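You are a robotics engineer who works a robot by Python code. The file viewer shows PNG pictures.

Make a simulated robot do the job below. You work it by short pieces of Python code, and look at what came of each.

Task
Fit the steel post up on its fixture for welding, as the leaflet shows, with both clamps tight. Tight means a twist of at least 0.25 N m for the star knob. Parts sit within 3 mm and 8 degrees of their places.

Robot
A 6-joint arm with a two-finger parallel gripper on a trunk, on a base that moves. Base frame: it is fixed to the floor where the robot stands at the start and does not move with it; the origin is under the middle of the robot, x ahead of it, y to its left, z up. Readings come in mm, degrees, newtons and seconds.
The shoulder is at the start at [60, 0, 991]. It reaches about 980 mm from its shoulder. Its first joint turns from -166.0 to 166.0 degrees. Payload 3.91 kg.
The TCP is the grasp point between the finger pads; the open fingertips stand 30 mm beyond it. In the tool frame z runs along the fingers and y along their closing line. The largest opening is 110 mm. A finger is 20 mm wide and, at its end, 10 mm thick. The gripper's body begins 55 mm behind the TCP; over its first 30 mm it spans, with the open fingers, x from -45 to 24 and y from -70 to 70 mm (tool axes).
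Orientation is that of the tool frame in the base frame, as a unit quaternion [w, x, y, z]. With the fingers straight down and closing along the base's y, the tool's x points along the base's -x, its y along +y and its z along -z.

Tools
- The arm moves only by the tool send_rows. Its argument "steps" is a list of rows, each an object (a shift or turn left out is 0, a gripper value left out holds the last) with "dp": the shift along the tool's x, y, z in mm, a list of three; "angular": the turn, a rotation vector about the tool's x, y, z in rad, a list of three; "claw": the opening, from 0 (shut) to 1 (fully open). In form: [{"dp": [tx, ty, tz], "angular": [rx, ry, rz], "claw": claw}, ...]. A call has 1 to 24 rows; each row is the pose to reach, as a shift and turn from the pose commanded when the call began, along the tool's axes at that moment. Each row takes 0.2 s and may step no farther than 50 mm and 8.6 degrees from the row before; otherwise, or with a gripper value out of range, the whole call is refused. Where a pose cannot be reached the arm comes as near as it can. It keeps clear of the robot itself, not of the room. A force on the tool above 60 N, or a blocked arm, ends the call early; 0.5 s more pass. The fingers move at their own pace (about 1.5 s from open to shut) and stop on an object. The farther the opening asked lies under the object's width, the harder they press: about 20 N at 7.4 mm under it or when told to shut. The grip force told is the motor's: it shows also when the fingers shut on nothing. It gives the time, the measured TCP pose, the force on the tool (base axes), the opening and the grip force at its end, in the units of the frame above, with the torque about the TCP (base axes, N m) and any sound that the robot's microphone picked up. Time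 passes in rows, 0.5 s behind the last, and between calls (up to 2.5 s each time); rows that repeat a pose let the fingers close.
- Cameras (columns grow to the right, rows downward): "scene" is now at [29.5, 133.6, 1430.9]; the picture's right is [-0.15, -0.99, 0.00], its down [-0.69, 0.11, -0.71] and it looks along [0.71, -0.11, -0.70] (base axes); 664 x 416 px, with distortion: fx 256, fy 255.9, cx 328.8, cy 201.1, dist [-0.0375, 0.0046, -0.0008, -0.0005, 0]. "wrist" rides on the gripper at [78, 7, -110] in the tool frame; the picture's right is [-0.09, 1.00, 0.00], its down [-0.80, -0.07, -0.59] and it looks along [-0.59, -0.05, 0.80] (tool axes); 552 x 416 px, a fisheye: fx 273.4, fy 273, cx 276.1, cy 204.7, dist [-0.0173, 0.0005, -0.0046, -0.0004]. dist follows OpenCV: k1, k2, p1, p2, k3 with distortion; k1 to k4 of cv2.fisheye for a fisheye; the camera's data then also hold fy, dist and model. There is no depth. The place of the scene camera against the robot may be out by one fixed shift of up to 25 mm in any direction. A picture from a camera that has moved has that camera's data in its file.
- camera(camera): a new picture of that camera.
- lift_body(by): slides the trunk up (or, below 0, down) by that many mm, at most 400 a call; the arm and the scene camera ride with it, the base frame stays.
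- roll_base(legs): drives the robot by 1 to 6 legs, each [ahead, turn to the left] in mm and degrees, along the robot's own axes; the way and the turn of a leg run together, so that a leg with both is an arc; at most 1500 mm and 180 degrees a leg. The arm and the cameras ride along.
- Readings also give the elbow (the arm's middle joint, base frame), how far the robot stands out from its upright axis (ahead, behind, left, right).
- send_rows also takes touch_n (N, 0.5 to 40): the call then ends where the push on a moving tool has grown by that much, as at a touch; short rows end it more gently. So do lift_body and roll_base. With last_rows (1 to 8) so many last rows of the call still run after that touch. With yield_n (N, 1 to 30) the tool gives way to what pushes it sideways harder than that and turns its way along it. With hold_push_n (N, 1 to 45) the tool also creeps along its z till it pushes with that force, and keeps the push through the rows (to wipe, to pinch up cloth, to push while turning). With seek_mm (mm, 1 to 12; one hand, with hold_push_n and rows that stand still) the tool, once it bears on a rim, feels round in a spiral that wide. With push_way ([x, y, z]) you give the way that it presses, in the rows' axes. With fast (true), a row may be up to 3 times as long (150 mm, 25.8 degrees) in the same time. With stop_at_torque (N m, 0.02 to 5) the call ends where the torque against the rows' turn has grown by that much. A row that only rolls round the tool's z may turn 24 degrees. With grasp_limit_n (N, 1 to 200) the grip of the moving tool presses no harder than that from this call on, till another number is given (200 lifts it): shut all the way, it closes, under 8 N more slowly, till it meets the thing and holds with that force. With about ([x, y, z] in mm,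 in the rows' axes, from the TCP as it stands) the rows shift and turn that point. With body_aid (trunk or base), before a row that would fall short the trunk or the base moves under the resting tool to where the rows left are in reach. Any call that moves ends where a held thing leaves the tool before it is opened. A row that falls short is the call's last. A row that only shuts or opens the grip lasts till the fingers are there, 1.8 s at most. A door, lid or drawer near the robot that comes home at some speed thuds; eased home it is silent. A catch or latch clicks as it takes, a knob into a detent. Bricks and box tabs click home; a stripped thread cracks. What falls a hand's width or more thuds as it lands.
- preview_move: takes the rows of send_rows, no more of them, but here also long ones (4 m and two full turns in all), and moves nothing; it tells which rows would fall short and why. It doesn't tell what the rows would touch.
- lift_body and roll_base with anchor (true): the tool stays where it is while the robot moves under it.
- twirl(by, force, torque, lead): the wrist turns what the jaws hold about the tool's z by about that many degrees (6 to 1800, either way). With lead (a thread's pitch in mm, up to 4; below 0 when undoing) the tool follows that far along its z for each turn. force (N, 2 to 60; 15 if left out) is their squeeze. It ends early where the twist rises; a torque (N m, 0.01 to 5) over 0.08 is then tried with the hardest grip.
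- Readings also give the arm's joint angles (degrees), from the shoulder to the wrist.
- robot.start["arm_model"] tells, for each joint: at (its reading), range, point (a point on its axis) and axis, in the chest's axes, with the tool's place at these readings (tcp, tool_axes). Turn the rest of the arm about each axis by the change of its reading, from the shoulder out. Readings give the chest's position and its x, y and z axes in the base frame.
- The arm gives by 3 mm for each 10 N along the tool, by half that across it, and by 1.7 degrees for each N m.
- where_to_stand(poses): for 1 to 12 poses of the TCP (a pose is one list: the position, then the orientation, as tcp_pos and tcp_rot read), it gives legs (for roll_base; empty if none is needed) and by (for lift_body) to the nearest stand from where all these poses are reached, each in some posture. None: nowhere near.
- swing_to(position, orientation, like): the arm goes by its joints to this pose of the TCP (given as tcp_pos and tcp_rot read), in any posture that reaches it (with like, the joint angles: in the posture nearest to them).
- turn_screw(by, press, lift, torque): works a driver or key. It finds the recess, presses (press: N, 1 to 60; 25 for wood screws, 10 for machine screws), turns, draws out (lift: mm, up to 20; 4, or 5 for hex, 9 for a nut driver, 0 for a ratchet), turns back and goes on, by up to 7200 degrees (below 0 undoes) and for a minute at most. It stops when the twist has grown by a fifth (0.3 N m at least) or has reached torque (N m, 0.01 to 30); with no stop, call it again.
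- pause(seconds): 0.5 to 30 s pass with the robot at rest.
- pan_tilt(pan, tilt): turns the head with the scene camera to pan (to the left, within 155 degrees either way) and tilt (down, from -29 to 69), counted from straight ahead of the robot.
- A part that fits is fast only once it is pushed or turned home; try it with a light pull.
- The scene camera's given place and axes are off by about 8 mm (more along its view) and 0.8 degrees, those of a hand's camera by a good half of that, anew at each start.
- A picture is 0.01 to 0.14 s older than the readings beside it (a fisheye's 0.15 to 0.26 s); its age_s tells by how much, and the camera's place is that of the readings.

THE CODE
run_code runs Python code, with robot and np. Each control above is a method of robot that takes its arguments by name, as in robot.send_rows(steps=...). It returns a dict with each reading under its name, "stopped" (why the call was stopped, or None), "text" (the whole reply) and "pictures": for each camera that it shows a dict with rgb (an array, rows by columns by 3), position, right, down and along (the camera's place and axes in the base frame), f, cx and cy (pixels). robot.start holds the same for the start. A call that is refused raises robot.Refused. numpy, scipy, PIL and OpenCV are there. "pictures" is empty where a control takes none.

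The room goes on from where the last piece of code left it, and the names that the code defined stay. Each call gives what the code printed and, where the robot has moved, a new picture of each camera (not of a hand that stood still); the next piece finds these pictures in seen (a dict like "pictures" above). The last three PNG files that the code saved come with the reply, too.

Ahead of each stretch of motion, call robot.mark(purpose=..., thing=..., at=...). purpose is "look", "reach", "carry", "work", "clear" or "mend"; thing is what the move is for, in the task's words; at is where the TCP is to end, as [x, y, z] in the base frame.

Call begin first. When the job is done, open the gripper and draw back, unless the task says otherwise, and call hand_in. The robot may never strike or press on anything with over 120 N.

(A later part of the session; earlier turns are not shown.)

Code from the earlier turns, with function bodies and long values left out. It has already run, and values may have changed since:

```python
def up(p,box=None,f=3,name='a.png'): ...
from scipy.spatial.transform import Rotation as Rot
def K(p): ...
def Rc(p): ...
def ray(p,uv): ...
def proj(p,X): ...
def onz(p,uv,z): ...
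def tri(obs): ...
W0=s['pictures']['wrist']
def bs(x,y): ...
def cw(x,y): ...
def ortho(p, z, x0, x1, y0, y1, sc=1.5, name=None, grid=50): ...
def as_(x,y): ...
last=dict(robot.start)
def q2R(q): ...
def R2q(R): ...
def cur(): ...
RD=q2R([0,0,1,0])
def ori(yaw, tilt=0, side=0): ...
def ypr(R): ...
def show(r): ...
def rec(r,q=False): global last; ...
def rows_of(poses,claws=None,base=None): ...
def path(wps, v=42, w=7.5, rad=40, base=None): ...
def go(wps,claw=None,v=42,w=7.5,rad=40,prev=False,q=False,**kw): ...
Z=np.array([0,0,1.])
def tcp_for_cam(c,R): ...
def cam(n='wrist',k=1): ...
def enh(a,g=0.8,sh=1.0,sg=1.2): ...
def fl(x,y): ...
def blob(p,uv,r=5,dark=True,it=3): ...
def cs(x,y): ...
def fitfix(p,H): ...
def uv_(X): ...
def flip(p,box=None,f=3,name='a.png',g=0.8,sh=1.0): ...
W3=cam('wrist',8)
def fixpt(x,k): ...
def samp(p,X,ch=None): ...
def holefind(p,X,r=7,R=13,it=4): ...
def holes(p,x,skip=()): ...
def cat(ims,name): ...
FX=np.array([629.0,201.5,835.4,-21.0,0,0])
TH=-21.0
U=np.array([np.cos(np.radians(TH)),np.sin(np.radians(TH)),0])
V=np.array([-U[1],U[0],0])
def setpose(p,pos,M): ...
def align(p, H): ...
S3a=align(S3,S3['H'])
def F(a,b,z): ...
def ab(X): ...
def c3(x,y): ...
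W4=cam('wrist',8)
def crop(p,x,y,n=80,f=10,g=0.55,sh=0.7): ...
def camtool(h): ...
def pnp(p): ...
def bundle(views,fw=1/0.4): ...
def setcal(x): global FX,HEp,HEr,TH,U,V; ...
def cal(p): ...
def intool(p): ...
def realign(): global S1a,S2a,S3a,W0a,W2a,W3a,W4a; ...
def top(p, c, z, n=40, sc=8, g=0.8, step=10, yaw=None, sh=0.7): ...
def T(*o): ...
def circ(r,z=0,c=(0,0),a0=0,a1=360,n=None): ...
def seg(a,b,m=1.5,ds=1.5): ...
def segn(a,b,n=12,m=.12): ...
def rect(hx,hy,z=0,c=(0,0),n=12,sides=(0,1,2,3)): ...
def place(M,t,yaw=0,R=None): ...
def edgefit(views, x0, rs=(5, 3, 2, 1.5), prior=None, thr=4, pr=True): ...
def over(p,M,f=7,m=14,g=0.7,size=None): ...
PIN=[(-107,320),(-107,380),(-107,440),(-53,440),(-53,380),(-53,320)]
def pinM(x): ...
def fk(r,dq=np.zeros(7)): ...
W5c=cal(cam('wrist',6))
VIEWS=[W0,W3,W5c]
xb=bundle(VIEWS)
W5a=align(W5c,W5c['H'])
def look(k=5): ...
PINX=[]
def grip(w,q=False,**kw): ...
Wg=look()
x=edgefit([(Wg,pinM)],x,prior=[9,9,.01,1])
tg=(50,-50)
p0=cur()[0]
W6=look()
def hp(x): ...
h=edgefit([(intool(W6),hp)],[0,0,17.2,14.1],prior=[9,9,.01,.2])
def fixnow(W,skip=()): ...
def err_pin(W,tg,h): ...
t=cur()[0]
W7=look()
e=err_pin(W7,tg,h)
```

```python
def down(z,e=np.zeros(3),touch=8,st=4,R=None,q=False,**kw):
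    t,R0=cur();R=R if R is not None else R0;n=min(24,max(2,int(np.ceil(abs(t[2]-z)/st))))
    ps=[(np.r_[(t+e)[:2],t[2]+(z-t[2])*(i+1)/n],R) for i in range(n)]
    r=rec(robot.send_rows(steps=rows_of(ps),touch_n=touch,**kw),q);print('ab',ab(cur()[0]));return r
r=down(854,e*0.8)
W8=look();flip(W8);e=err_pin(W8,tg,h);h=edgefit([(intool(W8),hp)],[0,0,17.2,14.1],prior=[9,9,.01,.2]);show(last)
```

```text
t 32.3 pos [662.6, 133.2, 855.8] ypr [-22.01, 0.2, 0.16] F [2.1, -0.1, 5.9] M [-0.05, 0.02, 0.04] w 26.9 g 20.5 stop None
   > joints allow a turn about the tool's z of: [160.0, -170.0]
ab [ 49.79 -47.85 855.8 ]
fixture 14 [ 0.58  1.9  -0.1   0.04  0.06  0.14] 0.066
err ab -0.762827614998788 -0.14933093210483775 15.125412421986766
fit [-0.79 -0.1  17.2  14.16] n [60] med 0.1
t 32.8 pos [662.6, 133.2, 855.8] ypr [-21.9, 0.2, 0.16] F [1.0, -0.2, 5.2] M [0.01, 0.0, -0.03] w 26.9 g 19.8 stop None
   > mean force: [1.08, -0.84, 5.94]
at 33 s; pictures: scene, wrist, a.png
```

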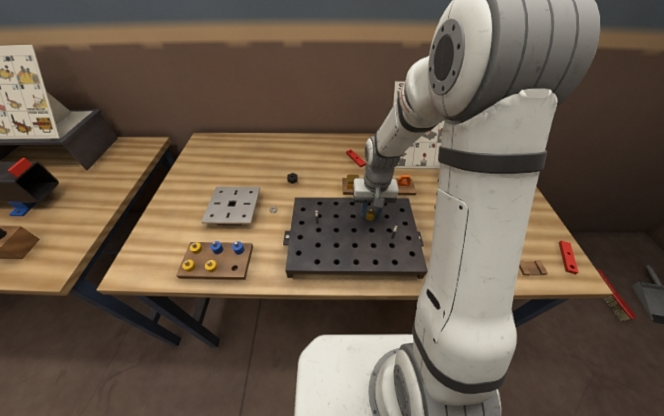

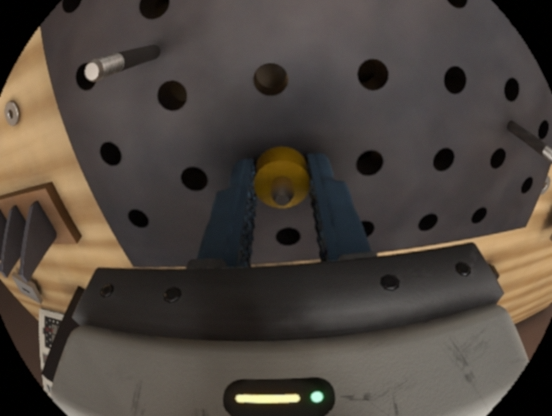

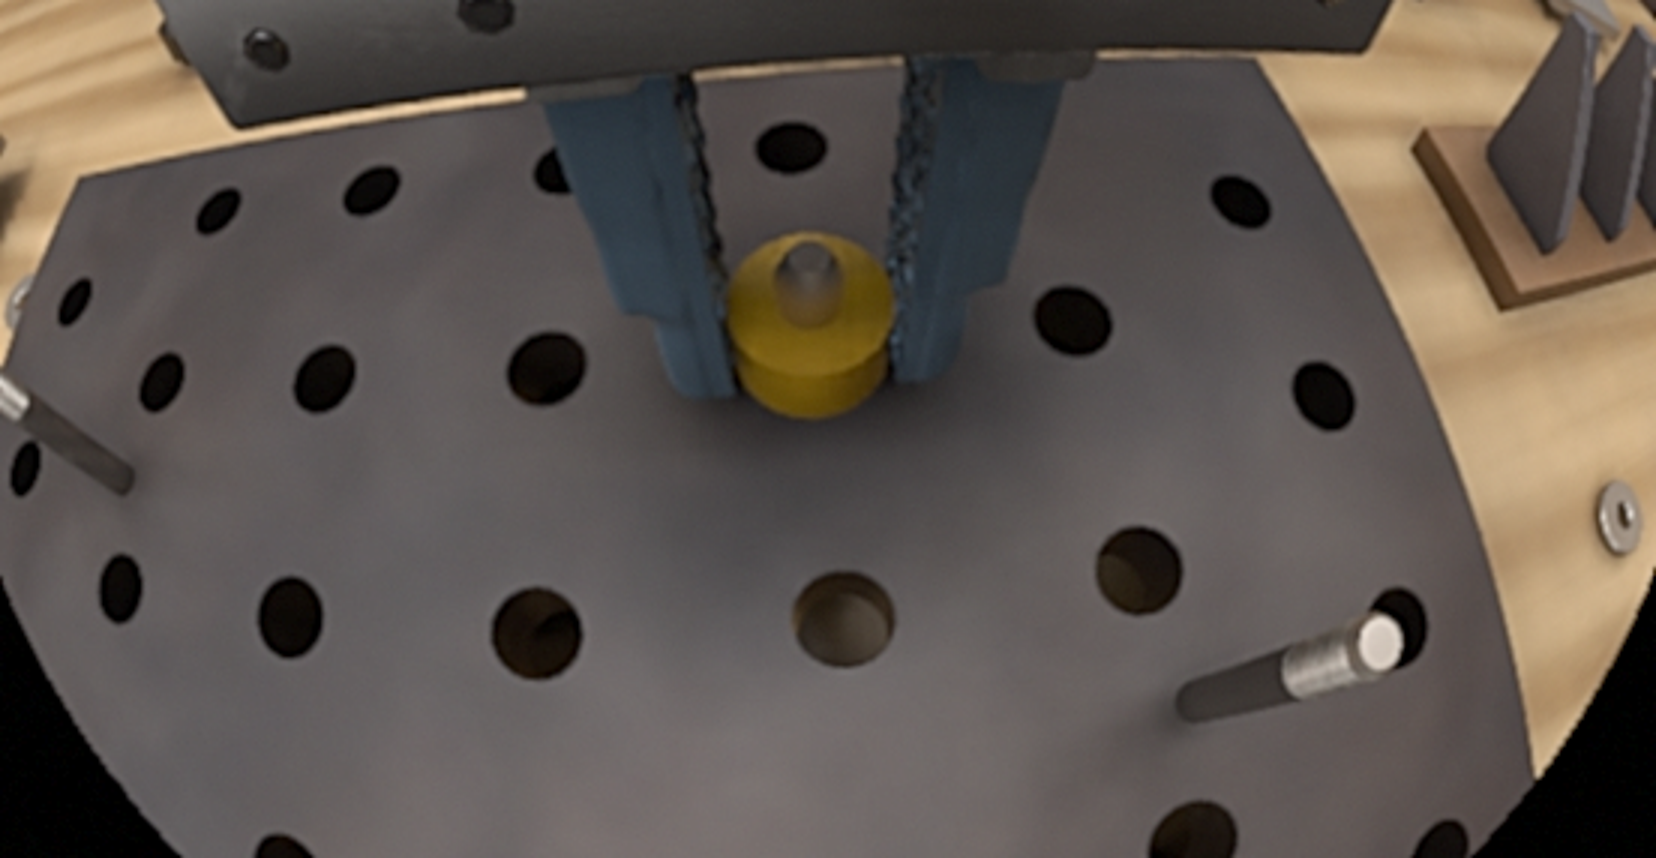

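```python
t,R=cur();CMD=(np.array([t[0]-.3,t[1]-.5,854.]),R)
def force(r=None):
    r=r or last;return np.array(r.get('mean force',r['force']),float)
def unloaded():
    t,R=cur();f=R.inv().apply(force());return t-R.apply(f*[.15,.15,.3]),Rot.from_rotvec(-np.radians(1.7)*np.array(last['moment']))*R
def send(poses,claws=None,q=False,g=0.2,**kw):
    global CMD
    r=rec(robot.send_rows(steps=rows_of(poses,claws,CMD),**kw),q)
    t,R=unloaded()
    if r['stopped'] or 'hold_push_n' in kw or 'yield_n' in kw: CMD=(t,R)
    else:
        p,Rc_=poses[-1];CMD=(p+g*(t-p),Rot.from_rotvec(g*(R*Rc_.inv()).as_rotvec())*Rc_)
    return r
def go(wps,claw=None,v=42,w=7.5,rad=40,prev=False,q=False,cl0=0,**kw):
    ps=path(wps,v,w,rad,CMD)
    if prev:
        idx=np.unique(np.linspace(0,len(ps)-1,min(24,len(ps))).round().astype(int))
        print(len(ps),robot.preview_move(steps=rows_of([ps[i] for i in idx],None,CMD))['text']);return
    cl=[None if claw is None or i<cl0 else claw/110 for i in range(len(ps))]
    for i in range(0,len(ps),24):
        r=send(ps[i:i+24],cl[i:i+24],q,**kw)
        if r['stopped']: break
    return r
def down(z,e=np.zeros(3),touch=8,st=4,R=None,q=False,**kw):
    t,R0=CMD;R=R if R is not None else R0;n=min(24,max(2,int(np.ceil(abs(t[2]-z)/st))))
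    ps=[(np.r_[(t+e)[:2],t[2]+(z-t[2])*(i+1)/n],R) for i in range(n)]
    return send(ps,None,q,g=0,touch_n=touch,**kw)
def show(r):
    print('t',r['time_s'],'ab',np.round(ab(r['tcp_pos']),1).tolist(),'ypr',np.round(ypr(q2R(r['tcp_rot']))-[TH,0,0],2).tolist(),'F',r.get('mean force',r['force']),'M',r['moment'],'w',r['width'],'g',r['grasp_force'],'stop',r['stopped'])
    known=('time_s','tcp_pos','tcp_rot','force:','moment','width','grasp_force','joint angles','elbow','trunk travel','robot x','stands out','chest','head pan','joints allow','mean force')
    for l in r['text'].splitlines():
        if not l.startswith(known): print('   >',l)
def ok(r): assert not r['stopped'],r['stopped']
def mark(pu,th,at): robot.mark(purpose=pu,thing=th,at=[float(a) for a in at])
def fetch_pin(i,name,zg):
    x=PINX[i];mark('reach',name,F(x[0],x[1],zg));p0=CMD[0]
    ok(go([(np.r_[p0[:2],930],None),(F(x[0],x[1],925),ori(TH)),(F(x[0],x[1],zg+35),None)],claw=46,rad=45,cl0=3))
    W=look();x=edgefit([(W,pinM)],x,prior=[9,9,.01,.2]);e=F(*x[:3])-cur()[0];print('err',e)
    assert np.hypot(*e[:2])<5
    ok(go([(np.r_[(CMD[0]+e)[:2],zg],None)],v=25));r=grip(0);assert 25<r['width']<29
    return W
def carry_pin(tg,name,zt,zs):
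    mark('carry',name,F(*tg,zs));p0=CMD[0]
    ok(go([(np.r_[p0[:2],935],None),(F(*tg,940),ori(TH)),(F(*tg,zs+23),None)],rad=55))
    W=look();h=edgefit([(intool(W),hp)],[0,0,zt,14.1],prior=[9,9,.01,.2]);e=err_pin(W,tg,h);return W,h,e
mark('clear','yellow locating pin',F(*tg,930))
r=grip(40)
Wa=fetch_pin(1,'yellow locating pin',830.5)
tg=(50,50);W,h,e=carry_pin(tg,'yellow locating pin',17.5,856)
```

```text
t 33.9 ab [49.9, -47.8, 855.5] ypr [-0.26, 0.18, 0.27] F [-0.05, -0.3, 0.03] M [0.01, -0.01, 0.03] w 40.0 g 0.0 stop None
t 37.4 ab [-108.4, 378.9, 866.4] ypr [-0.04, -0.0, 0.0] F [-0.2, 0.5, -0.1] M [0.02, 0.03, -0.01] w 46.1 g 0.1 stop None
fit [-108.49  380.19  813.35   14.15] n [60] med 0.04
err [  0.61   1.34 -53.45]
t 38.9 ab [-105.9, 380.5, 831.9] ypr [-0.04, -0.0, 0.0] F [0.4, 0.5, 0.2] M [-0.01, 0.04, 0.01] w 46.1 g 0.1 stop None
t 39.8 ab [-106.3, 380.7, 831.9] ypr [-0.04, 0.09, 0.13] F [0.51, -0.58, 0.22] M [0.01, -0.01, 0.0] w 27.1 g 20.4 stop None
t 43.3 ab [49.9, 49.1, 878.4] ypr [0.08, -0.0, 0.0] F [-0.1, 0.0, -1.6] M [-0.03, 0.01, -0.03] w 27.1 g 20.3 stop None
fit [ 1.04 -0.01 17.5  13.99] n [54] med 0.12
fixture 17 [ 0.1   0.9   0.05 -0.12  0.07  0.18] 0.073
err ab 1.0827743762569362 1.5606398699769752 -6.76097390699681
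at 44 s; pictures: scene, wrist
```

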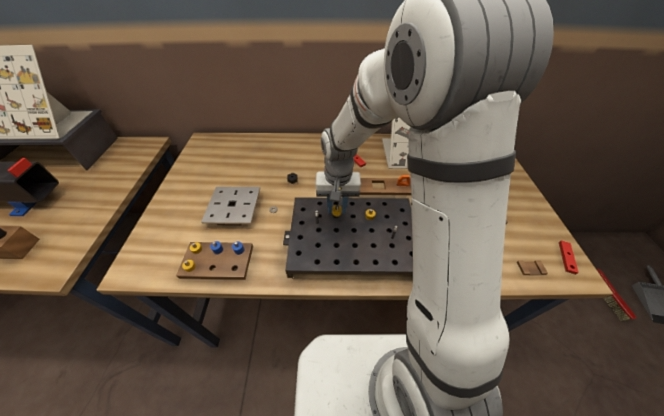

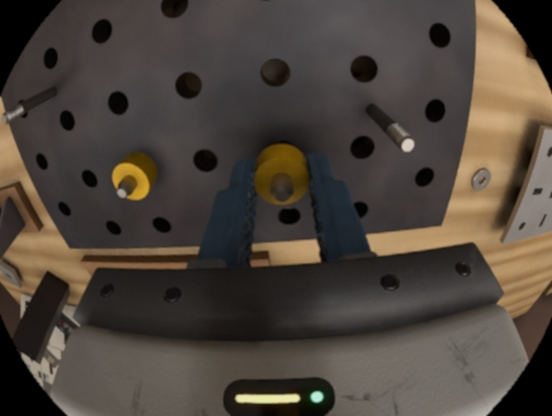

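```python
def held_pin(W,zt): return edgefit([(intool(W),hp)],[0,0,zt,14.15],prior=[9,9,3,.001])
h=held_pin(W,18.5);e=err_pin(W,tg,h)
r=down(824.2+14.7+h[2]-2,e)
W=look();e=err_pin(W,tg,held_pin(W,h[2]));show(last)
```

```text
fit [ 0.15 -0.05 18.97 14.15] n [54] med 0.05
fixture 17 [ 0.1   0.9   0.05 -0.12  0.07  0.18] 0.073
err ab 0.19164725607489672 1.609245703807059 -6.758811598170382
t 45.3 ab [50.9, 50.9, 859.9] ypr [-0.04, 0.09, 0.13] F [-0.6, -0.5, 6.7] M [0.03, 0.11, 0.01] w 27.1 g 19.2 stop None
fit [ 0.2  -0.07 18.86 14.15] n [60] med 0.04
fixture 17 [ 0.57  0.63  1.54 -0.12 -0.01  0.14] 0.092
err ab -0.3238813098058075 -0.27089168676516756 12.97288833487164
t 45.8 ab [50.9, 50.9, 859.9] ypr [-0.04, -0.02, 0.11] F [-0.72, -0.16, 6.63] M [0.0, 0.0, 0.02] w 27.1 g 19.9 stop None
at 46 s; pictures: scene, wrist
```

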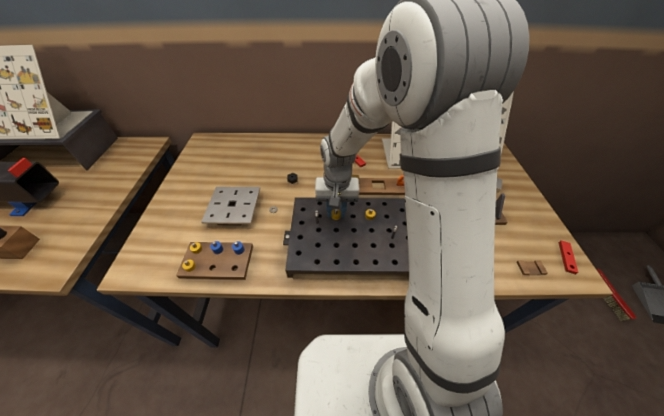

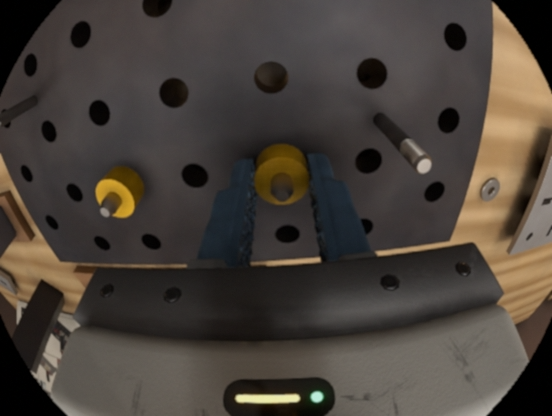

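```python
def do_pin(i,tg,name,zg,H):
    mark('clear',name,np.r_[CMD[0][:2],930]);grip(40,True)
    fetch_pin(i,name,zg);zt=cur()[0][2]-PINX[i][2]
    mark('carry',name,F(*tg,825+H+zt));p0=CMD[0]
    ok(go([(np.r_[p0[:2],940],None),(F(*tg,942),ori(TH)),(F(*tg,825+H+zt+21),None)],rad=55))
    W=look();h=held_pin(W,zt);e=err_pin(W,tg,h);VIEWS.append(W);assert np.hypot(*e[:2])<4
    r=down(W['fx'][2]+H+h[2]-2,e)
    W=look();h=held_pin(W,h[2]);e=err_pin(W,tg,h);print('height',47-e[2]-h[2]);assert abs(47-e[2]-h[2]-H)<1.5
do_pin(2,(-50,-50),'yellow locating pin',830.5,15)
do_pin(3,(-50,50),'yellow locating pin',830.5,15)
```

```text
t 50.4 ab [-106.6, 440.3, 866.3] ypr [-0.04, -0.13, 0.09] F [-0.9, -0.1, -0.2] M [-0.03, 0.03, 0.03] w 46.2 g 0.1 stop None
fit [-107.59  440.33  813.76   14.1 ] n [60] med 0.05
err [ -0.87   0.52 -52.34]
t 51.9 ab [-109.2, 440.8, 829.8] ypr [-0.04, -0.13, 0.09] F [0.2, -0.1, -0.7] M [-0.01, 0.0, 0.02] w 46.2 g 0.0 stop None
t 52.9 ab [-109.2, 440.7, 829.7] ypr [-0.04, -0.13, 0.09] F [-0.04, -0.19, 0.64] M [-0.03, -0.01, 0.02] w 27.2 g 19.8 stop None
t 56.9 ab [-49.2, -51.9, 877.3] ypr [-0.04, -0.13, 0.09] F [-0.7, 0.5, -0.5] M [0.03, 0.02, 0.04] w 27.2 g 20.1 stop None
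fit [-1.05 -0.05 17.97 14.15] n [55] med 0.16
fixture 15 [ 0.64 -0.97  0.32 -0.09  0.06  0.18] 0.041
err ab -1.0210638782969614 1.3733161304678105 -6.2937215240227715
t 58.9 ab [-51.4, -49.1, 857.8] ypr [-0.04, -0.13, 0.09] F [0.6, -0.4, 4.7] M [-0.01, 0.03, 0.0] w 27.2 g 20.2 stop None
fit [-1.15 -0.06 18.07 14.15] n [60] med 0.09
fixture 16 [-0.34  0.7   0.51 -0.09  0.08  0.2 ] 0.055
err ab -0.33007096933977986 -0.25997612778893014 13.803290922248834
height 15.125237785067664
t 64.5 ab [-53.0, 441.1, 865.2] ypr [-0.04, -0.13, 0.09] F [-0.7, -0.3, 0.1] M [-0.03, -0.02, -0.02] w 46.1 g 0.1 stop None
fit [-53.24 440.34 813.36  14.08] n [59] med 0.06
err [ -0.65  -0.72 -51.94]
t 66.0 ab [-54.5, 441.3, 830.6] ypr [-0.04, -0.0, 0.0] F [0.2, -0.7, -0.1] M [0.0, -0.03, 0.03] w 46.1 g 0.0 stop None
t 67.0 ab [-54.5, 441.3, 830.6] ypr [-0.04, -0.0, 0.0] F [0.14, 0.05, -0.13] M [-0.02, -0.02, 0.02] w 27.1 g 20.1 stop None
t 70.7 ab [-49.2, 49.1, 878.5] ypr [-0.04, -0.0, 0.0] F [-0.6, 0.4, -1.2] M [0.01, -0.01, 0.05] w 27.1 g 20.3 stop None
fit [-1.16 -0.02 17.73 14.15] n [57] med 0.09
fixture 15 [ 0.19 -0.37  0.58 -0.07 -0.04  0.09] 0.063
err ab -1.7515529062532396 0.677132185894186 -6.877355812603923
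t 72.7 ab [-51.4, 51.2, 857.8] ypr [0.08, 0.11, 0.02] F [2.0, -1.8, 2.0] M [-0.02, -0.04, 0.04] w 27.1 g 19.8 stop None
fit [-0.99 -0.05 17.45 14.15] n [60] med 0.08
fixture 15 [-0.11  1.08  0.78  0.04  0.    0.09] 0.086
err ab -0.24245550534722368 -0.25982558211260093 14.258247266398143
height 15.290399177702152
at 73 s; pictures: scene, wrist
```

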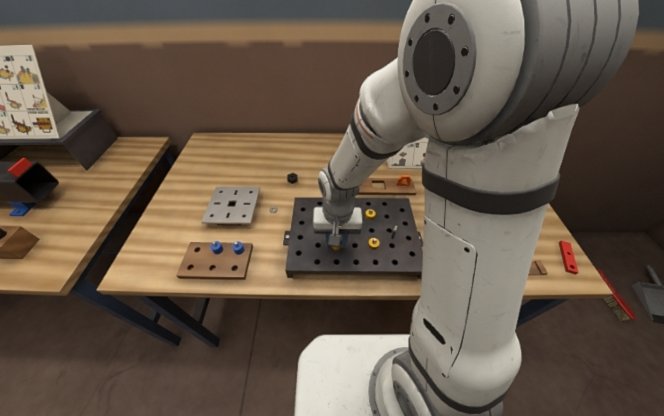

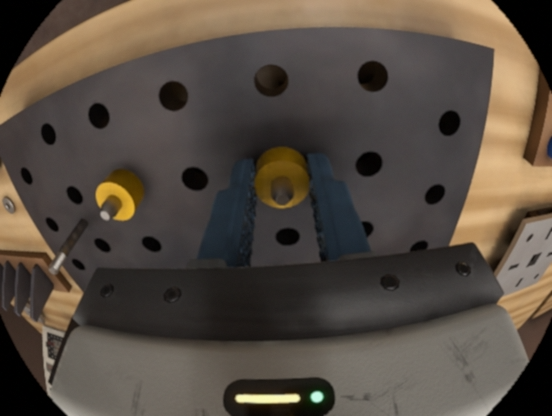

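```python
def do_pin(i,tg,name,zg,H,y1,y2,prevname):
    mark('clear',prevname,np.r_[CMD[0][:2],930]);grip(40,True)
    x=PINX[i];mark('reach',name,F(x[0],x[1],zg));p0=CMD[0]
    ok(go([(np.r_[p0[:2],940],None),(F(x[0],x[1],935),ori(TH+y1)),(F(x[0],x[1],zg+40),None)],claw=46,rad=45,cl0=3))
    W=look();x=edgefit([(W,pinM)],x,prior=[9,9,.01,.2]);e=F(*x[:3])-cur()[0];print('err',e)
    assert np.hypot(*e[:2])<5
    ok(go([(np.r_[(CMD[0]+e*.7)[:2],zg],None)],v=25));r=grip(0);assert 25<r['width']<29
    zt=cur()[0][2]-PINX[i][2]
    mark('carry',name,F(*tg,825+H+zt));p0=CMD[0]
    ok(go([(np.r_[p0[:2],945],None),(F(*tg,950),ori(TH+y2)),(F(*tg,825+H+zt+21),None)],rad=40))
    W=look();h=held_pin(W,zt);e=err_pin(W,tg,h);VIEWS.append(W);assert np.hypot(*e[:2])<4
    r=down(W['fx'][2]+H+h[2]-2.5,e*.85)
    W=look();h=held_pin(W,h[2]);e=err_pin(W,tg,h);print('height',47-e[2]-h[2]);assert abs(47-e[2]-h[2]-H)<1.5
PINX[4]=np.array([-53.1,380.6,821.2,14.15])
do_pin(4,(-25,-150),'blue heel pin',834,23,45,-40,'yellow locating pin')
```

```text
t 77.5 ab [-56.9, 379.6, 873.6] ypr [45.07, -0.0, 0.0] F [0.6, -0.2, 0.5] M [-0.01, 0.0, 0.02] w 45.9 g 0.1 stop None
fit [-54.85 379.58 821.2   14.  ] n [60] med 0.07
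err [  1.65  -0.8  -52.5 ]
t 79.3 ab [-52.5, 381.2, 834.6] ypr [45.07, 0.11, -0.02] F [0.7, -0.9, 0.6] M [0.02, -0.02, -0.02] w 45.9 g 0.0 stop None
t 80.0 ab [-53.0, 381.0, 834.3] ypr [45.07, 0.11, -0.02] F [0.21, 0.04, -0.01] M [-0.02, -0.01, -0.04] w 27.3 g 20.5 stop None
t 84.3 ab [-23.9, -149.6, 882.2] ypr [-39.8, -0.24, -0.27] F [0.4, -0.6, -0.9] M [-0.03, -0.01, -0.03] w 27.3 g 19.9 stop None
fit [-0.81 -0.14 14.95 14.15] n [57] med 0.09
fixture 9 [0.33 0.15 0.52 0.08 0.12 0.1 ] 0.041
err ab -0.9935688444848283 0.4502414727266982 -10.775554077279708
t 86.3 ab [-25.8, -150.9, 861.8] ypr [-39.86, -0.0, 0.0] F [-0.3, 0.8, 3.2] M [-0.03, 0.0, 0.0] w 27.3 g 19.7 stop None
fit [-0.74 -0.11 14.8  14.15] n [56] med 0.04
fixture 8 [-1.22 -0.56  1.34  0.06  0.01  0.21] 0.046
err ab -0.4627224110671768 0.5076382237261846 10.201237945727371
height 21.998198766110264
at 87 s; pictures: scene, wrist
```

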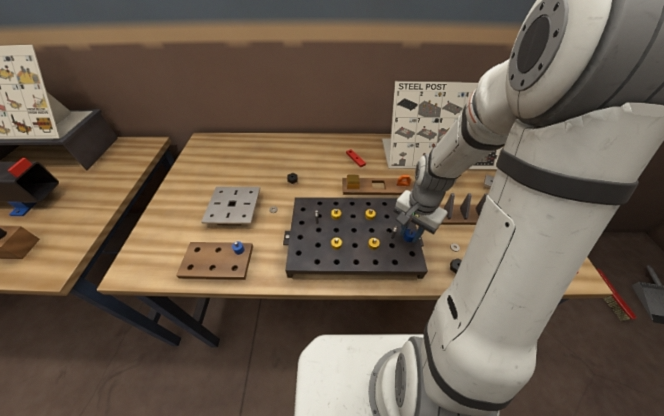

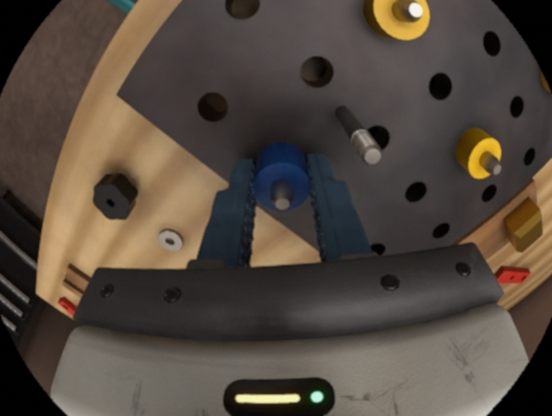

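```python
Wk=cal(cam('wrist',5))
PINX[5][2]=819.8
do_pin(5,(25,150),'blue heel pin',834,22,35,35,'blue heel pin')
Wb=cal(cam('wrist',5));flip(Wb)
```

```text
t 91.5 ab [-52.3, 321.5, 875.2] ypr [34.96, -0.11, 0.01] F [0.7, -0.1, -0.3] M [0.03, 0.01, -0.03] w 46.3 g 0.1 stop None
fit [-52.23 321.63 819.8   14.16] n [60] med 0.07
err [ -0.39   0.26 -55.2 ]
t 93.1 ab [-53.6, 319.6, 833.7] ypr [34.96, -0.23, 0.03] F [-0.3, 0.2, 0.2] M [-0.04, -0.02, 0.0] w 46.3 g 0.1 stop None
t 94.1 ab [-53.4, 319.7, 833.7] ypr [34.96, -0.23, 0.03] F [0.16, -0.39, 0.27] M [0.04, 0.0, 0.0] w 27.1 g 19.9 stop None
t 96.7 ab [26.7, 149.8, 881.9] ypr [34.97, -0.1, 0.13] F [0.3, 0.6, -1.6] M [0.0, -0.01, 0.0] w 27.1 g 19.9 stop None
fit [-0.37 -0.18 13.75 14.15] n [56] med 0.06
fixture 9 [-0.07  1.06  0.31 -0.04  0.2   0.18] 0.072
err ab -2.0906670632909905 1.0570719501860095 -10.415846879186233
t 99.4 ab [24.0, 150.5, 859.9] ypr [34.97, -0.1, 0.13] F [1.0, 0.5, -1.6] M [0.0, -0.03, 0.02] w 27.1 g 19.5 stop stopped in row 7: the force on the tool changed by as much as was asked; the commanded pose now lies on the row's line, as far along as the tool got
   > stopped in row 7: the force on the tool changed by as much as was asked; the commanded pose now lies on the row's line, as far along as the tool got
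fit [-0.35 -0.14 13.57 14.15] n [59] med 0.08
fixture 9 [-0.55  0.43 -1.37  0.08 -0.01  0.21] 0.061
err ab -0.23754894926418463 -0.47474586445523875 10.585316768620146
height 22.84226315643463
at 100 s; pictures: scene, wrist, a.png
```

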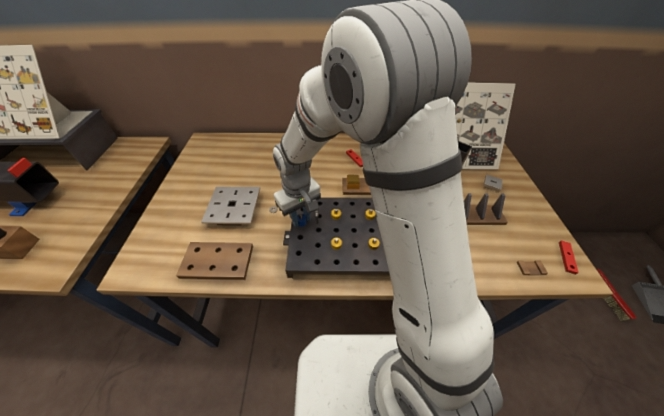

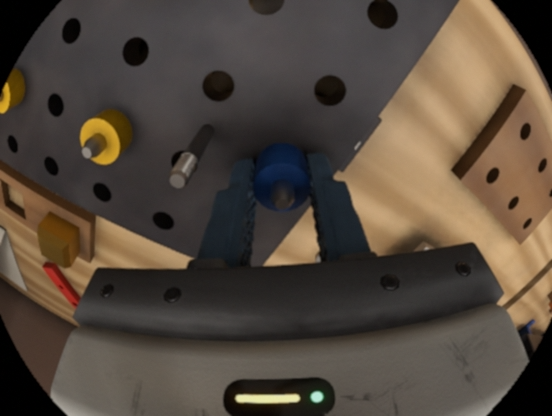

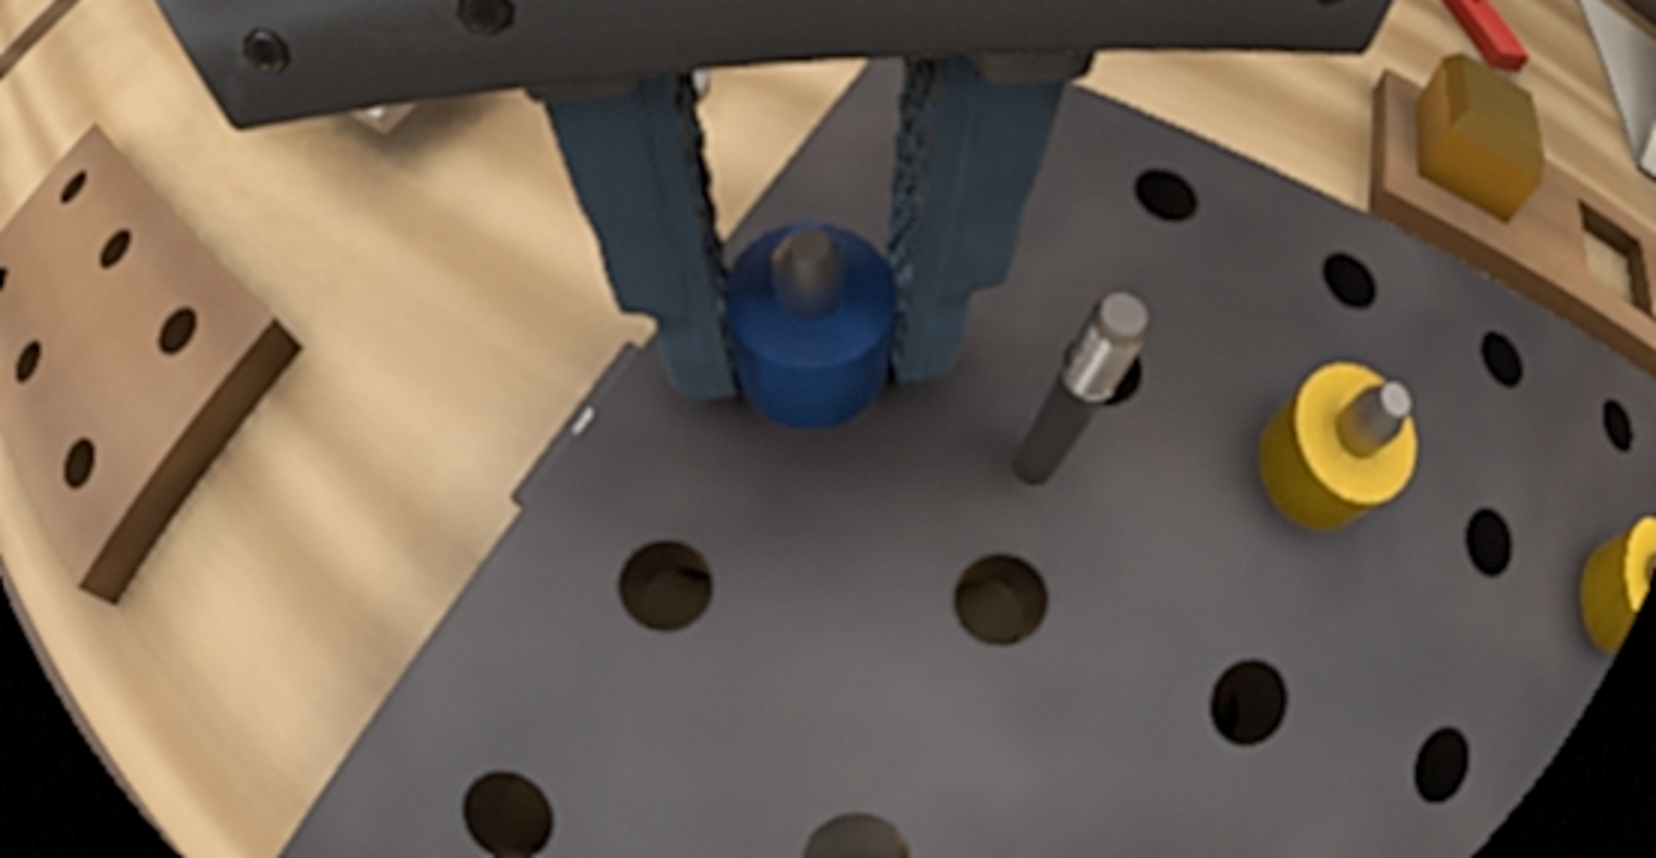

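```python
xb=bundle(VIEWS+[W6,W7,W8]);setcal(xb);realign()
ct=intool(W4)
def onx(p,uv,x): d=ray(p,uv);return p['position']+d*(x-p['position'][0])/d[0]
for n,uv in [('tip in',(231.3,161.4)),('tip out',(217,163.5)),('out2',(211.5,171)),('step in',(206,189)),('step out',(193.5,194)),('thick up',(184.5,219)),('R tip out',(346,154)),('R step',(356.5,177)),('R step out',(369.3,179.7))]:
    print(n,onx(ct,uv,9.3))
def plM(x,parts='all'):
    M=[rect(x[4],x[4],n=30,sides=(0,1)),rect(x[5],x[5],n=8)]+[circ(5.5,c=(a,b),n=16) for a in(-50,50) for b in(-50,50)]
    return place(np.vstack(M),F(*x[:3]),TH+x[3])
xp=edgefit([(S3a,plM),(S1a,plM),(W4a,lambda x:place(np.vstack([rect(x[5],x[5],n=8),circ(5.5,c=(-50,-50),n=16)]),F(*x[:3]),TH+x[3]))],[112,380,806,0,75,12],rs=(3,2,1.5))
```

```text
f [ 0.11 -0.11]
f [ 0.24 -0.58]
f [ 0.   -0.18]
f [0.03 0.66]
f [-0.27 -0.07]
f [-0.13 -0.52]
f [-0.22  0.35]
f [0.3  0.42]
[ 0.06  0.44 -0.46] [ 0.02 -0.11  0.06]
[-0.08 -0.16  0.19] [-0.02  0.06  0.08]
[0.73 0.21 1.26] [ 0.06 -0.03  0.09]
[-0.2   1.26  0.15] [-0.08  0.02  0.11]
[ 0.1   0.64 -0.17] [0.04 0.07 0.09]
[-0.15  0.29 -0.1 ] [-0.05 -0.09 -0.06]
[ 0.12 -0.4  -0.18] [-0.13 -0.1   0.06]
[-0.76 -0.29 -0.85] [ 0.03  0.18 -0.14]
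[ 0.4  -0.49 -0.38] [-0.03  0.   -0.03]
[-0.22 -1.51  0.54] [-0.05  0.   -0.02]
[ -5.16  -1.77  11.17   0.09  -0.38   0.57 634.27 196.42 824.64 -21.59
   0.05   0.06   1.86  -0.7   -0.72] 20.451206305588894
[0.43 0.26 1.15 0.1  0.09 0.07 0.46 0.37 1.19 0.08 0.09 0.07 0.43 0.97
 0.1 ]
tip in [  9.3  -25.65  29.14]
tip out [  9.3  -33.47  28.54]
out2 [  9.3  -34.9   20.62]
step in [  9.3  -34.03   3.56]
step out [  9.3  -39.4    0.32]
thick up [  9.3  -38.71 -17.72]
R tip out [ 9.3  34.65 26.63]
R step [ 9.3  34.29  3.09]
R step out [ 9.3  39.49  0.11]
fit [111.19 380.26 808.15   0.08  75.28  11.67] n [148, 142, 48] med 0.15
at 100 s; pictures: none, as the robot has not moved
```

```python
mark('clear','blue heel pin',np.r_[CMD[0][:2],920]);grip(40,True)
g=F(xp[0],xp[1]-43.5,831.5);mark('reach','base plate',g)
ok(go([(np.r_[CMD[0][:2],930],None),(np.r_[g[:2],915],ori(TH)),(np.r_[g[:2],860],None)],claw=77,rad=45,cl0=3))
Wp=look();flip(Wp)
def plM2(x):
    M=[rect(75,75,n=30,sides=(1,2)),segn((-75,-75,0),(-5,-75,0),12)]+[circ(x[4],c=(a,b),n=24) for a,b in[(-50,-50),(-50,50),(50,50)]]
    return place(np.vstack(M),F(*x[:3]),TH+x[3])
x=edgefit([(Wp,plM2)],[*xp[:4],5.5],rs=(5,3,2,1.5));over(Wp,plM2(x),size=1100).save('b.png');show(last)
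```

```text
t 103.2 ab [112.3, 338.2, 861.7] ypr [0.27, 0.02, -0.11] F [-0.2, -0.2, 0.1] M [0.01, -0.01, 0.03] w 77.2 g 0.0 stop None
fit [110.6  380.85 810.08   0.07   6.23] n [129] med 0.15
t 103.7 ab [112.2, 338.1, 862.0] ypr [0.27, 0.02, -0.11] F [0.04, 0.0, 0.26] M [0.03, 0.01, 0.0] w 77.2 g 0.0 stop None
at 104 s; pictures: scene, wrist, a.png, b.png
```

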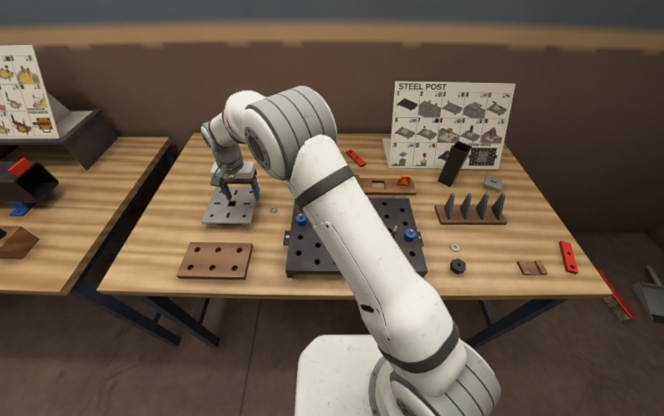

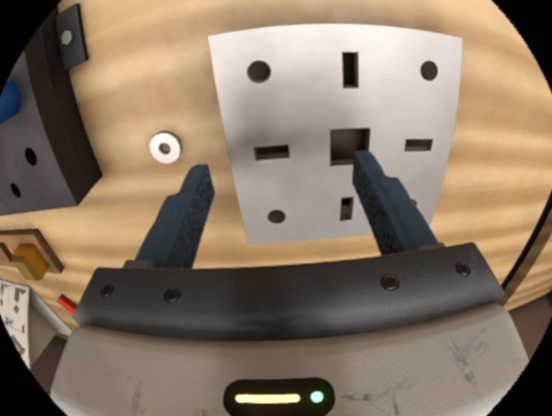

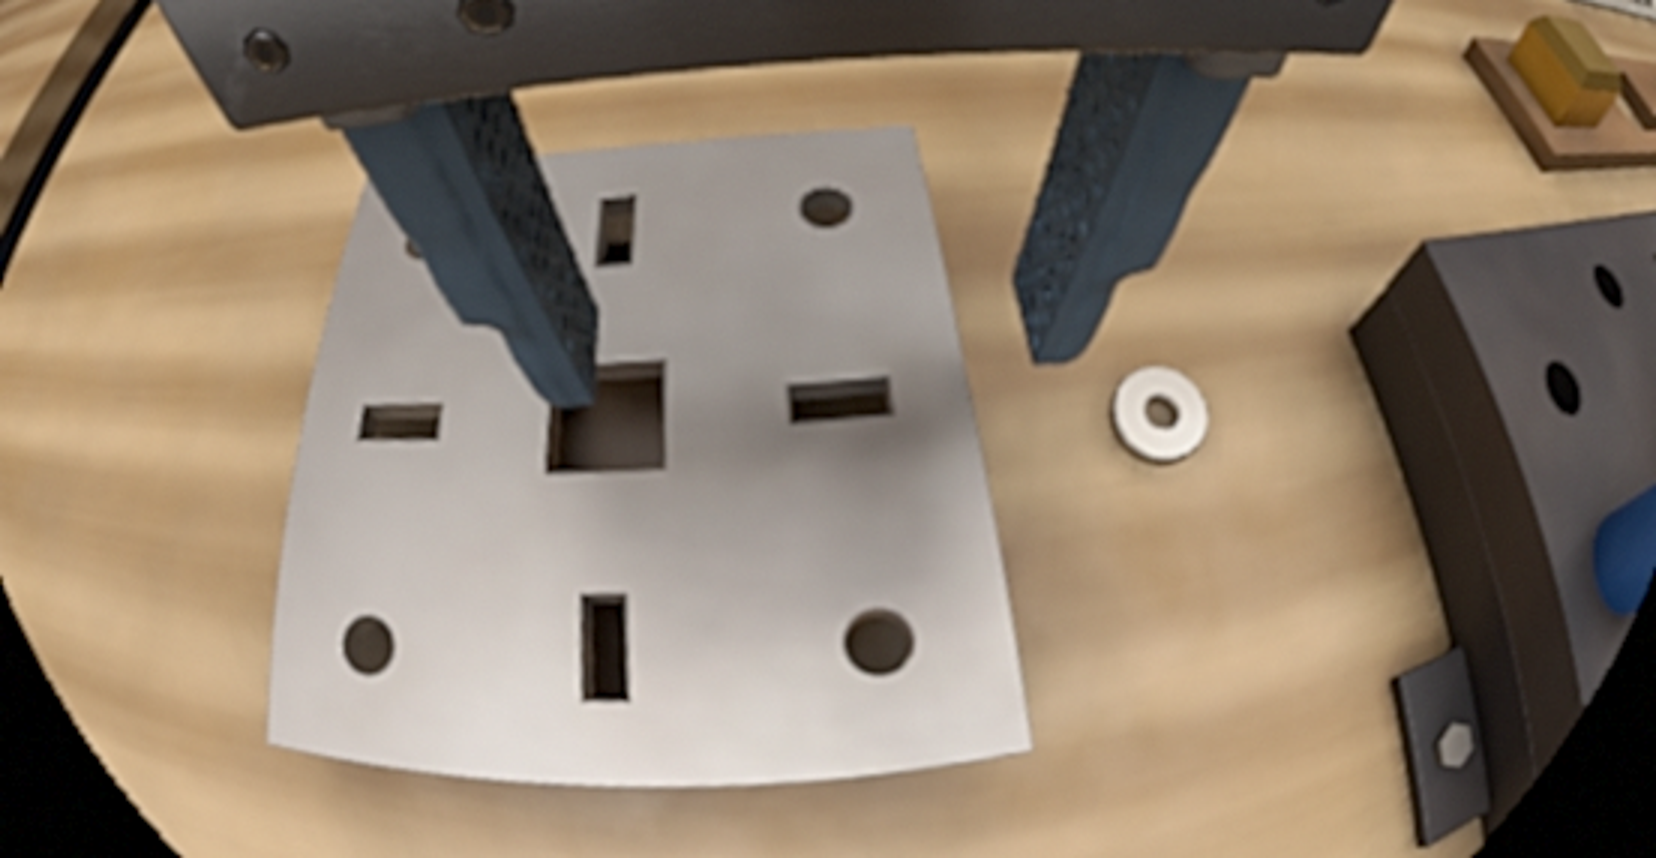

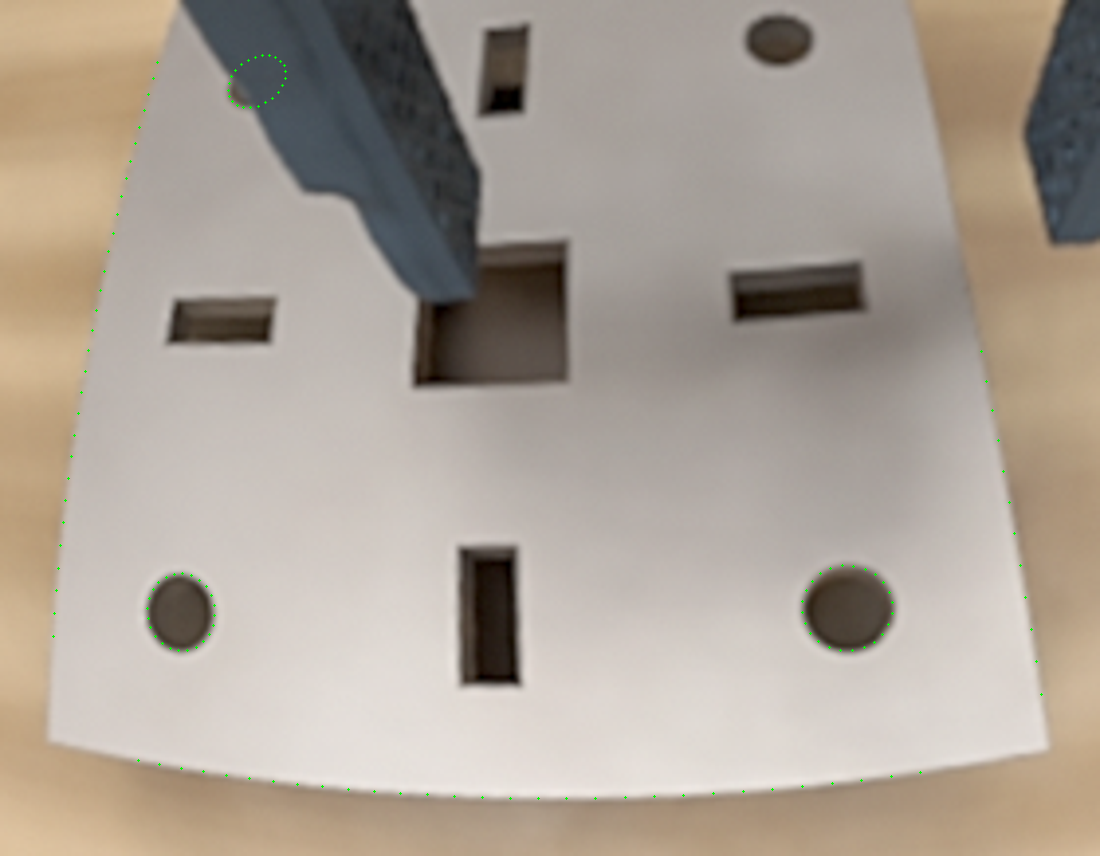

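```python
xp2=x.copy()
def feat(y):
    M=[rect(y[0],y[0],n=10,sides=(2,3)),rect((y[2]-y[1])/2,y[3],c=(-(y[1]+y[2])/2,0),n=8),rect(y[3],(y[2]-y[1])/2,c=(0,-(y[1]+y[2])/2),n=8),rect(y[3],(y[2]-y[1])/2,c=(0,(y[1]+y[2])/2),n=8),rect((y[2]-y[1])/2,y[3],c=((y[1]+y[2])/2,0),n=8)]
    return place(np.vstack(M),F(*xp2[:3]),TH+xp2[3])
yf=edgefit([(Wp,feat)],[12,38,58,4],rs=(3,2,1.2))
print('washer B',T((Wp,fl(1161,412)),(W3a,fl(78,603))))
e=F(xp2[0],xp2[1]-43.5,0)-cur()[0];e[2]=0;print(e@U,e@V)
r=down(825.5,e*.8,touch=5,st=5,R=ori(TH))
Wp2=look();x=edgefit([(Wp2,plM2)],xp2);show(last);flip(Wp2)
```

```text
fit [12.45 37.83 58.42  4.3 ] n [148] med 0.12
washer B (array([108.59, 251.25, 783.12]), array([1.2, 0.5]))
-1.5901791401325267 -0.7400573359026491
t 105.6 ab [110.3, 337.7, 826.7] ypr [0.27, 0.02, -0.11] F [-1.0, 0.4, -0.7] M [-0.02, -0.03, -0.01] w 77.2 g 0.0 stop None
fit [110.07 381.18 809.81   0.11   6.22] n [133] med 0.14
t 106.1 ab [110.4, 337.6, 826.3] ypr [0.27, 0.02, -0.11] F [-0.64, 0.06, 0.3] M [-0.02, 0.01, 0.0] w 77.2 g 0.1 stop None
at 106 s; pictures: scene, wrist, a.png
```

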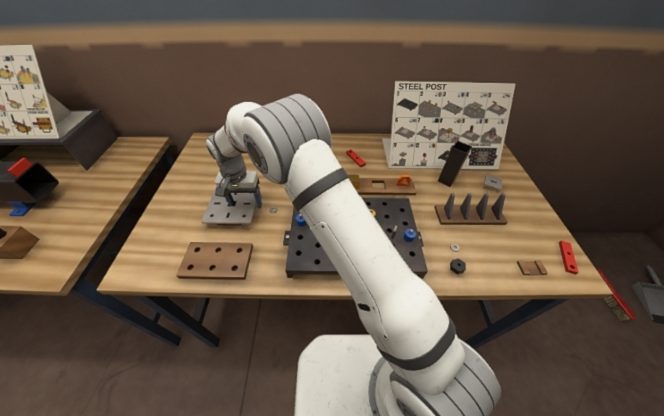

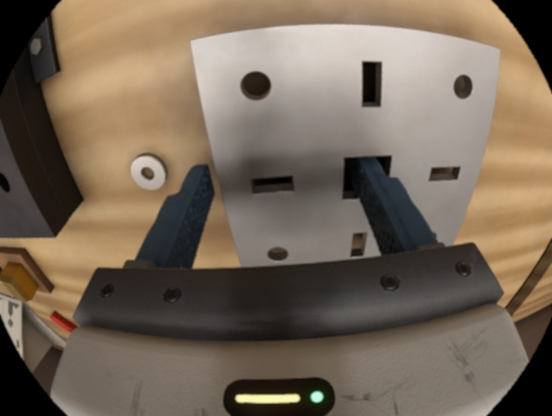

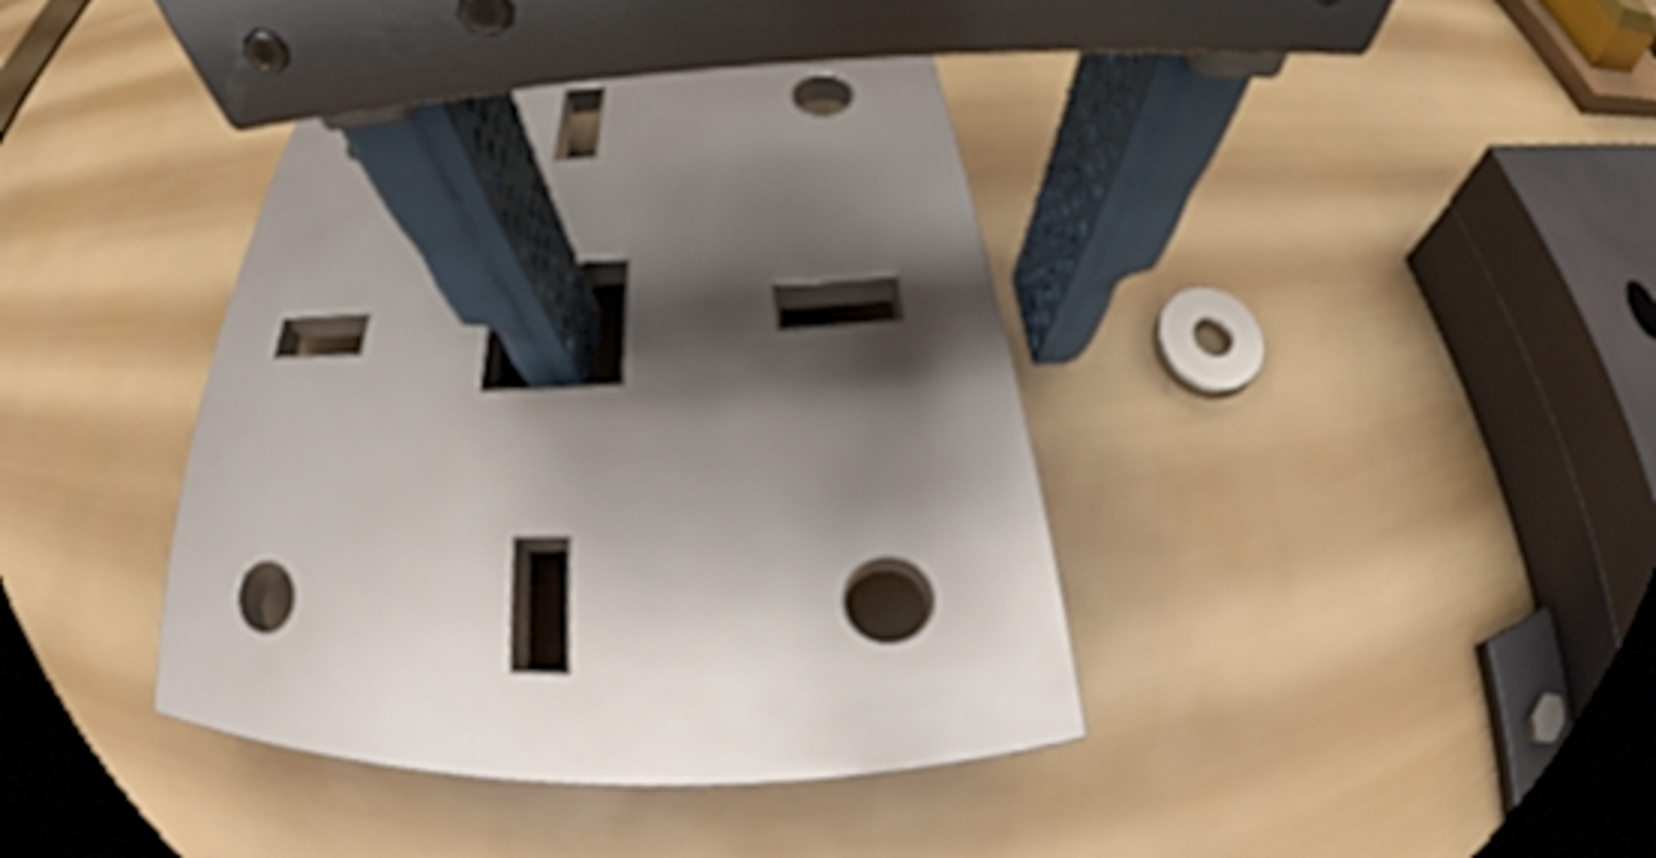

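```python
r=grip(0)
mark('carry','base plate',F(0,-43.7,862))
ok(go([(CMD[0]+Z*16,None)],v=5))
PLM=np.vstack([segn((-75,75,0),(20,75,0),25),rect(75,75,n=30,sides=(2,)),segn((-75,-75,0),(-25,-75,0),12),circ(6.22,c=(-50,-50),n=24),circ(6.22,c=(-50,50),n=24),circ(6.22,c=(50,-50),n=16),rect(10.3,4.3,c=(-48.1,0),n=6)])
def Rh(x): return RD*Rot.from_euler('ZYX',x[3:6],degrees=True)
def heldM(M): return lambda x:place(M,x[:3],R=Rh(x))
Wp3=look();hpl=edgefit([(intool(Wp2),heldM(PLM))],[0,43.7,16.5,0,0,0]);hpl=edgefit([(intool(Wp3),heldM(PLM))],hpl,rs=(8,5,3,2,1.5));show(last)
Wp3=look();hpl=edgefit([(intool(Wp3),heldM(PLM))],hpl);show(last)
```

```text
t 107.3 ab [110.3, 336.1, 825.8] ypr [0.27, 0.02, -0.11] F [1.28, -0.67, -0.1] M [-0.01, -0.05, -0.02] w 62.7 g 19.5 stop None
t 108.7 ab [110.5, 337.3, 839.0] ypr [0.39, -0.01, -0.58] F [0.0, -0.6, -7.9] M [-0.18, 0.15, 0.01] w 63.0 g 19.9 stop None
fit [ 0.17 43.52 16.49 -0.2   0.09  0.21] n [155] med 0.17
fit [ 0.46 44.01 25.29 -0.08  0.04 -6.37] n [155] med 0.17
t 109.2 ab [110.5, 337.2, 838.9] ypr [0.27, -0.07, -0.25] F [0.12, 0.08, -7.82] M [-0.1, 0.17, 0.08] w 63.0 g 19.6 stop None
fit [ 0.46 44.01 25.33 -0.09  0.1  -6.4 ] n [155] med 0.17
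t 109.7 ab [110.5, 337.2, 838.9] ypr [0.27, -0.07, -0.25] F [-0.01, 0.35, -7.61] M [-0.09, 0.11, 0.12] w 63.0 g 19.7 stop None
at 110 s; pictures: scene, wrist
```

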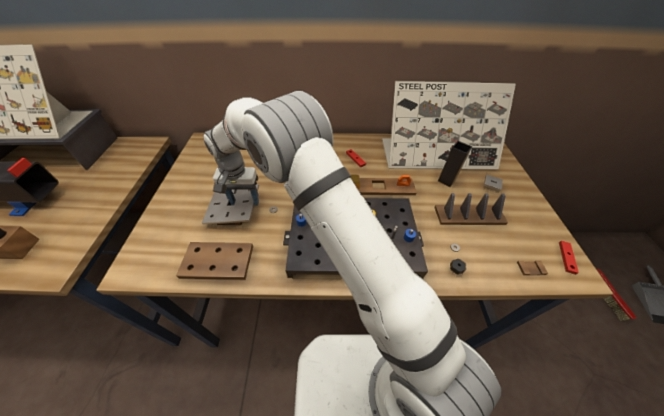

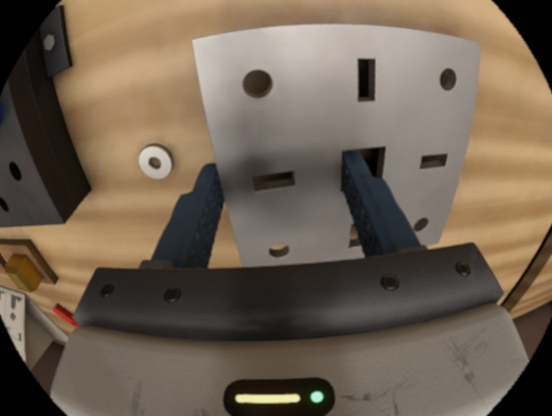

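```python
mark('mend','base plate',F(xp2[0],xp2[1],826))
for i in range(1):
    ok(go([(np.r_[CMD[0][:2],825.5],ori(TH))],v=6))
r=grip(76)
W=look();x=edgefit([(W,plM2)],xp2,rs=(8,5,3,2,1.5));show(last);xp3=x
def thick(y): return place(segn((4.3,-40,-y[0]),(4.3,-55,-y[0]),12),F(*xp3[:3]),TH+xp3[3])
y=edgefit([(W,thick)],[6.5],rs=(2,1.5))
```

```text
t 110.9 ab [109.2, 337.5, 829.0] ypr [0.27, 0.18, 0.27] F [-2.0, -0.9, 4.9] M [0.1, 0.08, -0.02] w 62.3 g 20.2 stop None
t 112.5 ab [111.7, 335.8, 829.3] ypr [0.27, 0.11, 0.02] F [-0.3, 0.14, 0.07] M [0.03, -0.03, 0.03] w 76.4 g 0.0 stop None
fit [110.83 379.53 809.74   0.19   6.24] n [128] med 0.13
t 113.1 ab [111.6, 335.7, 829.5] ypr [0.27, 0.11, 0.02] F [-0.11, 0.02, 0.01] M [-0.02, -0.01, 0.0] w 76.4 g 0.0 stop None
fit [7.79] n [12] med 0.16
at 113 s; pictures: scene, wrist
```

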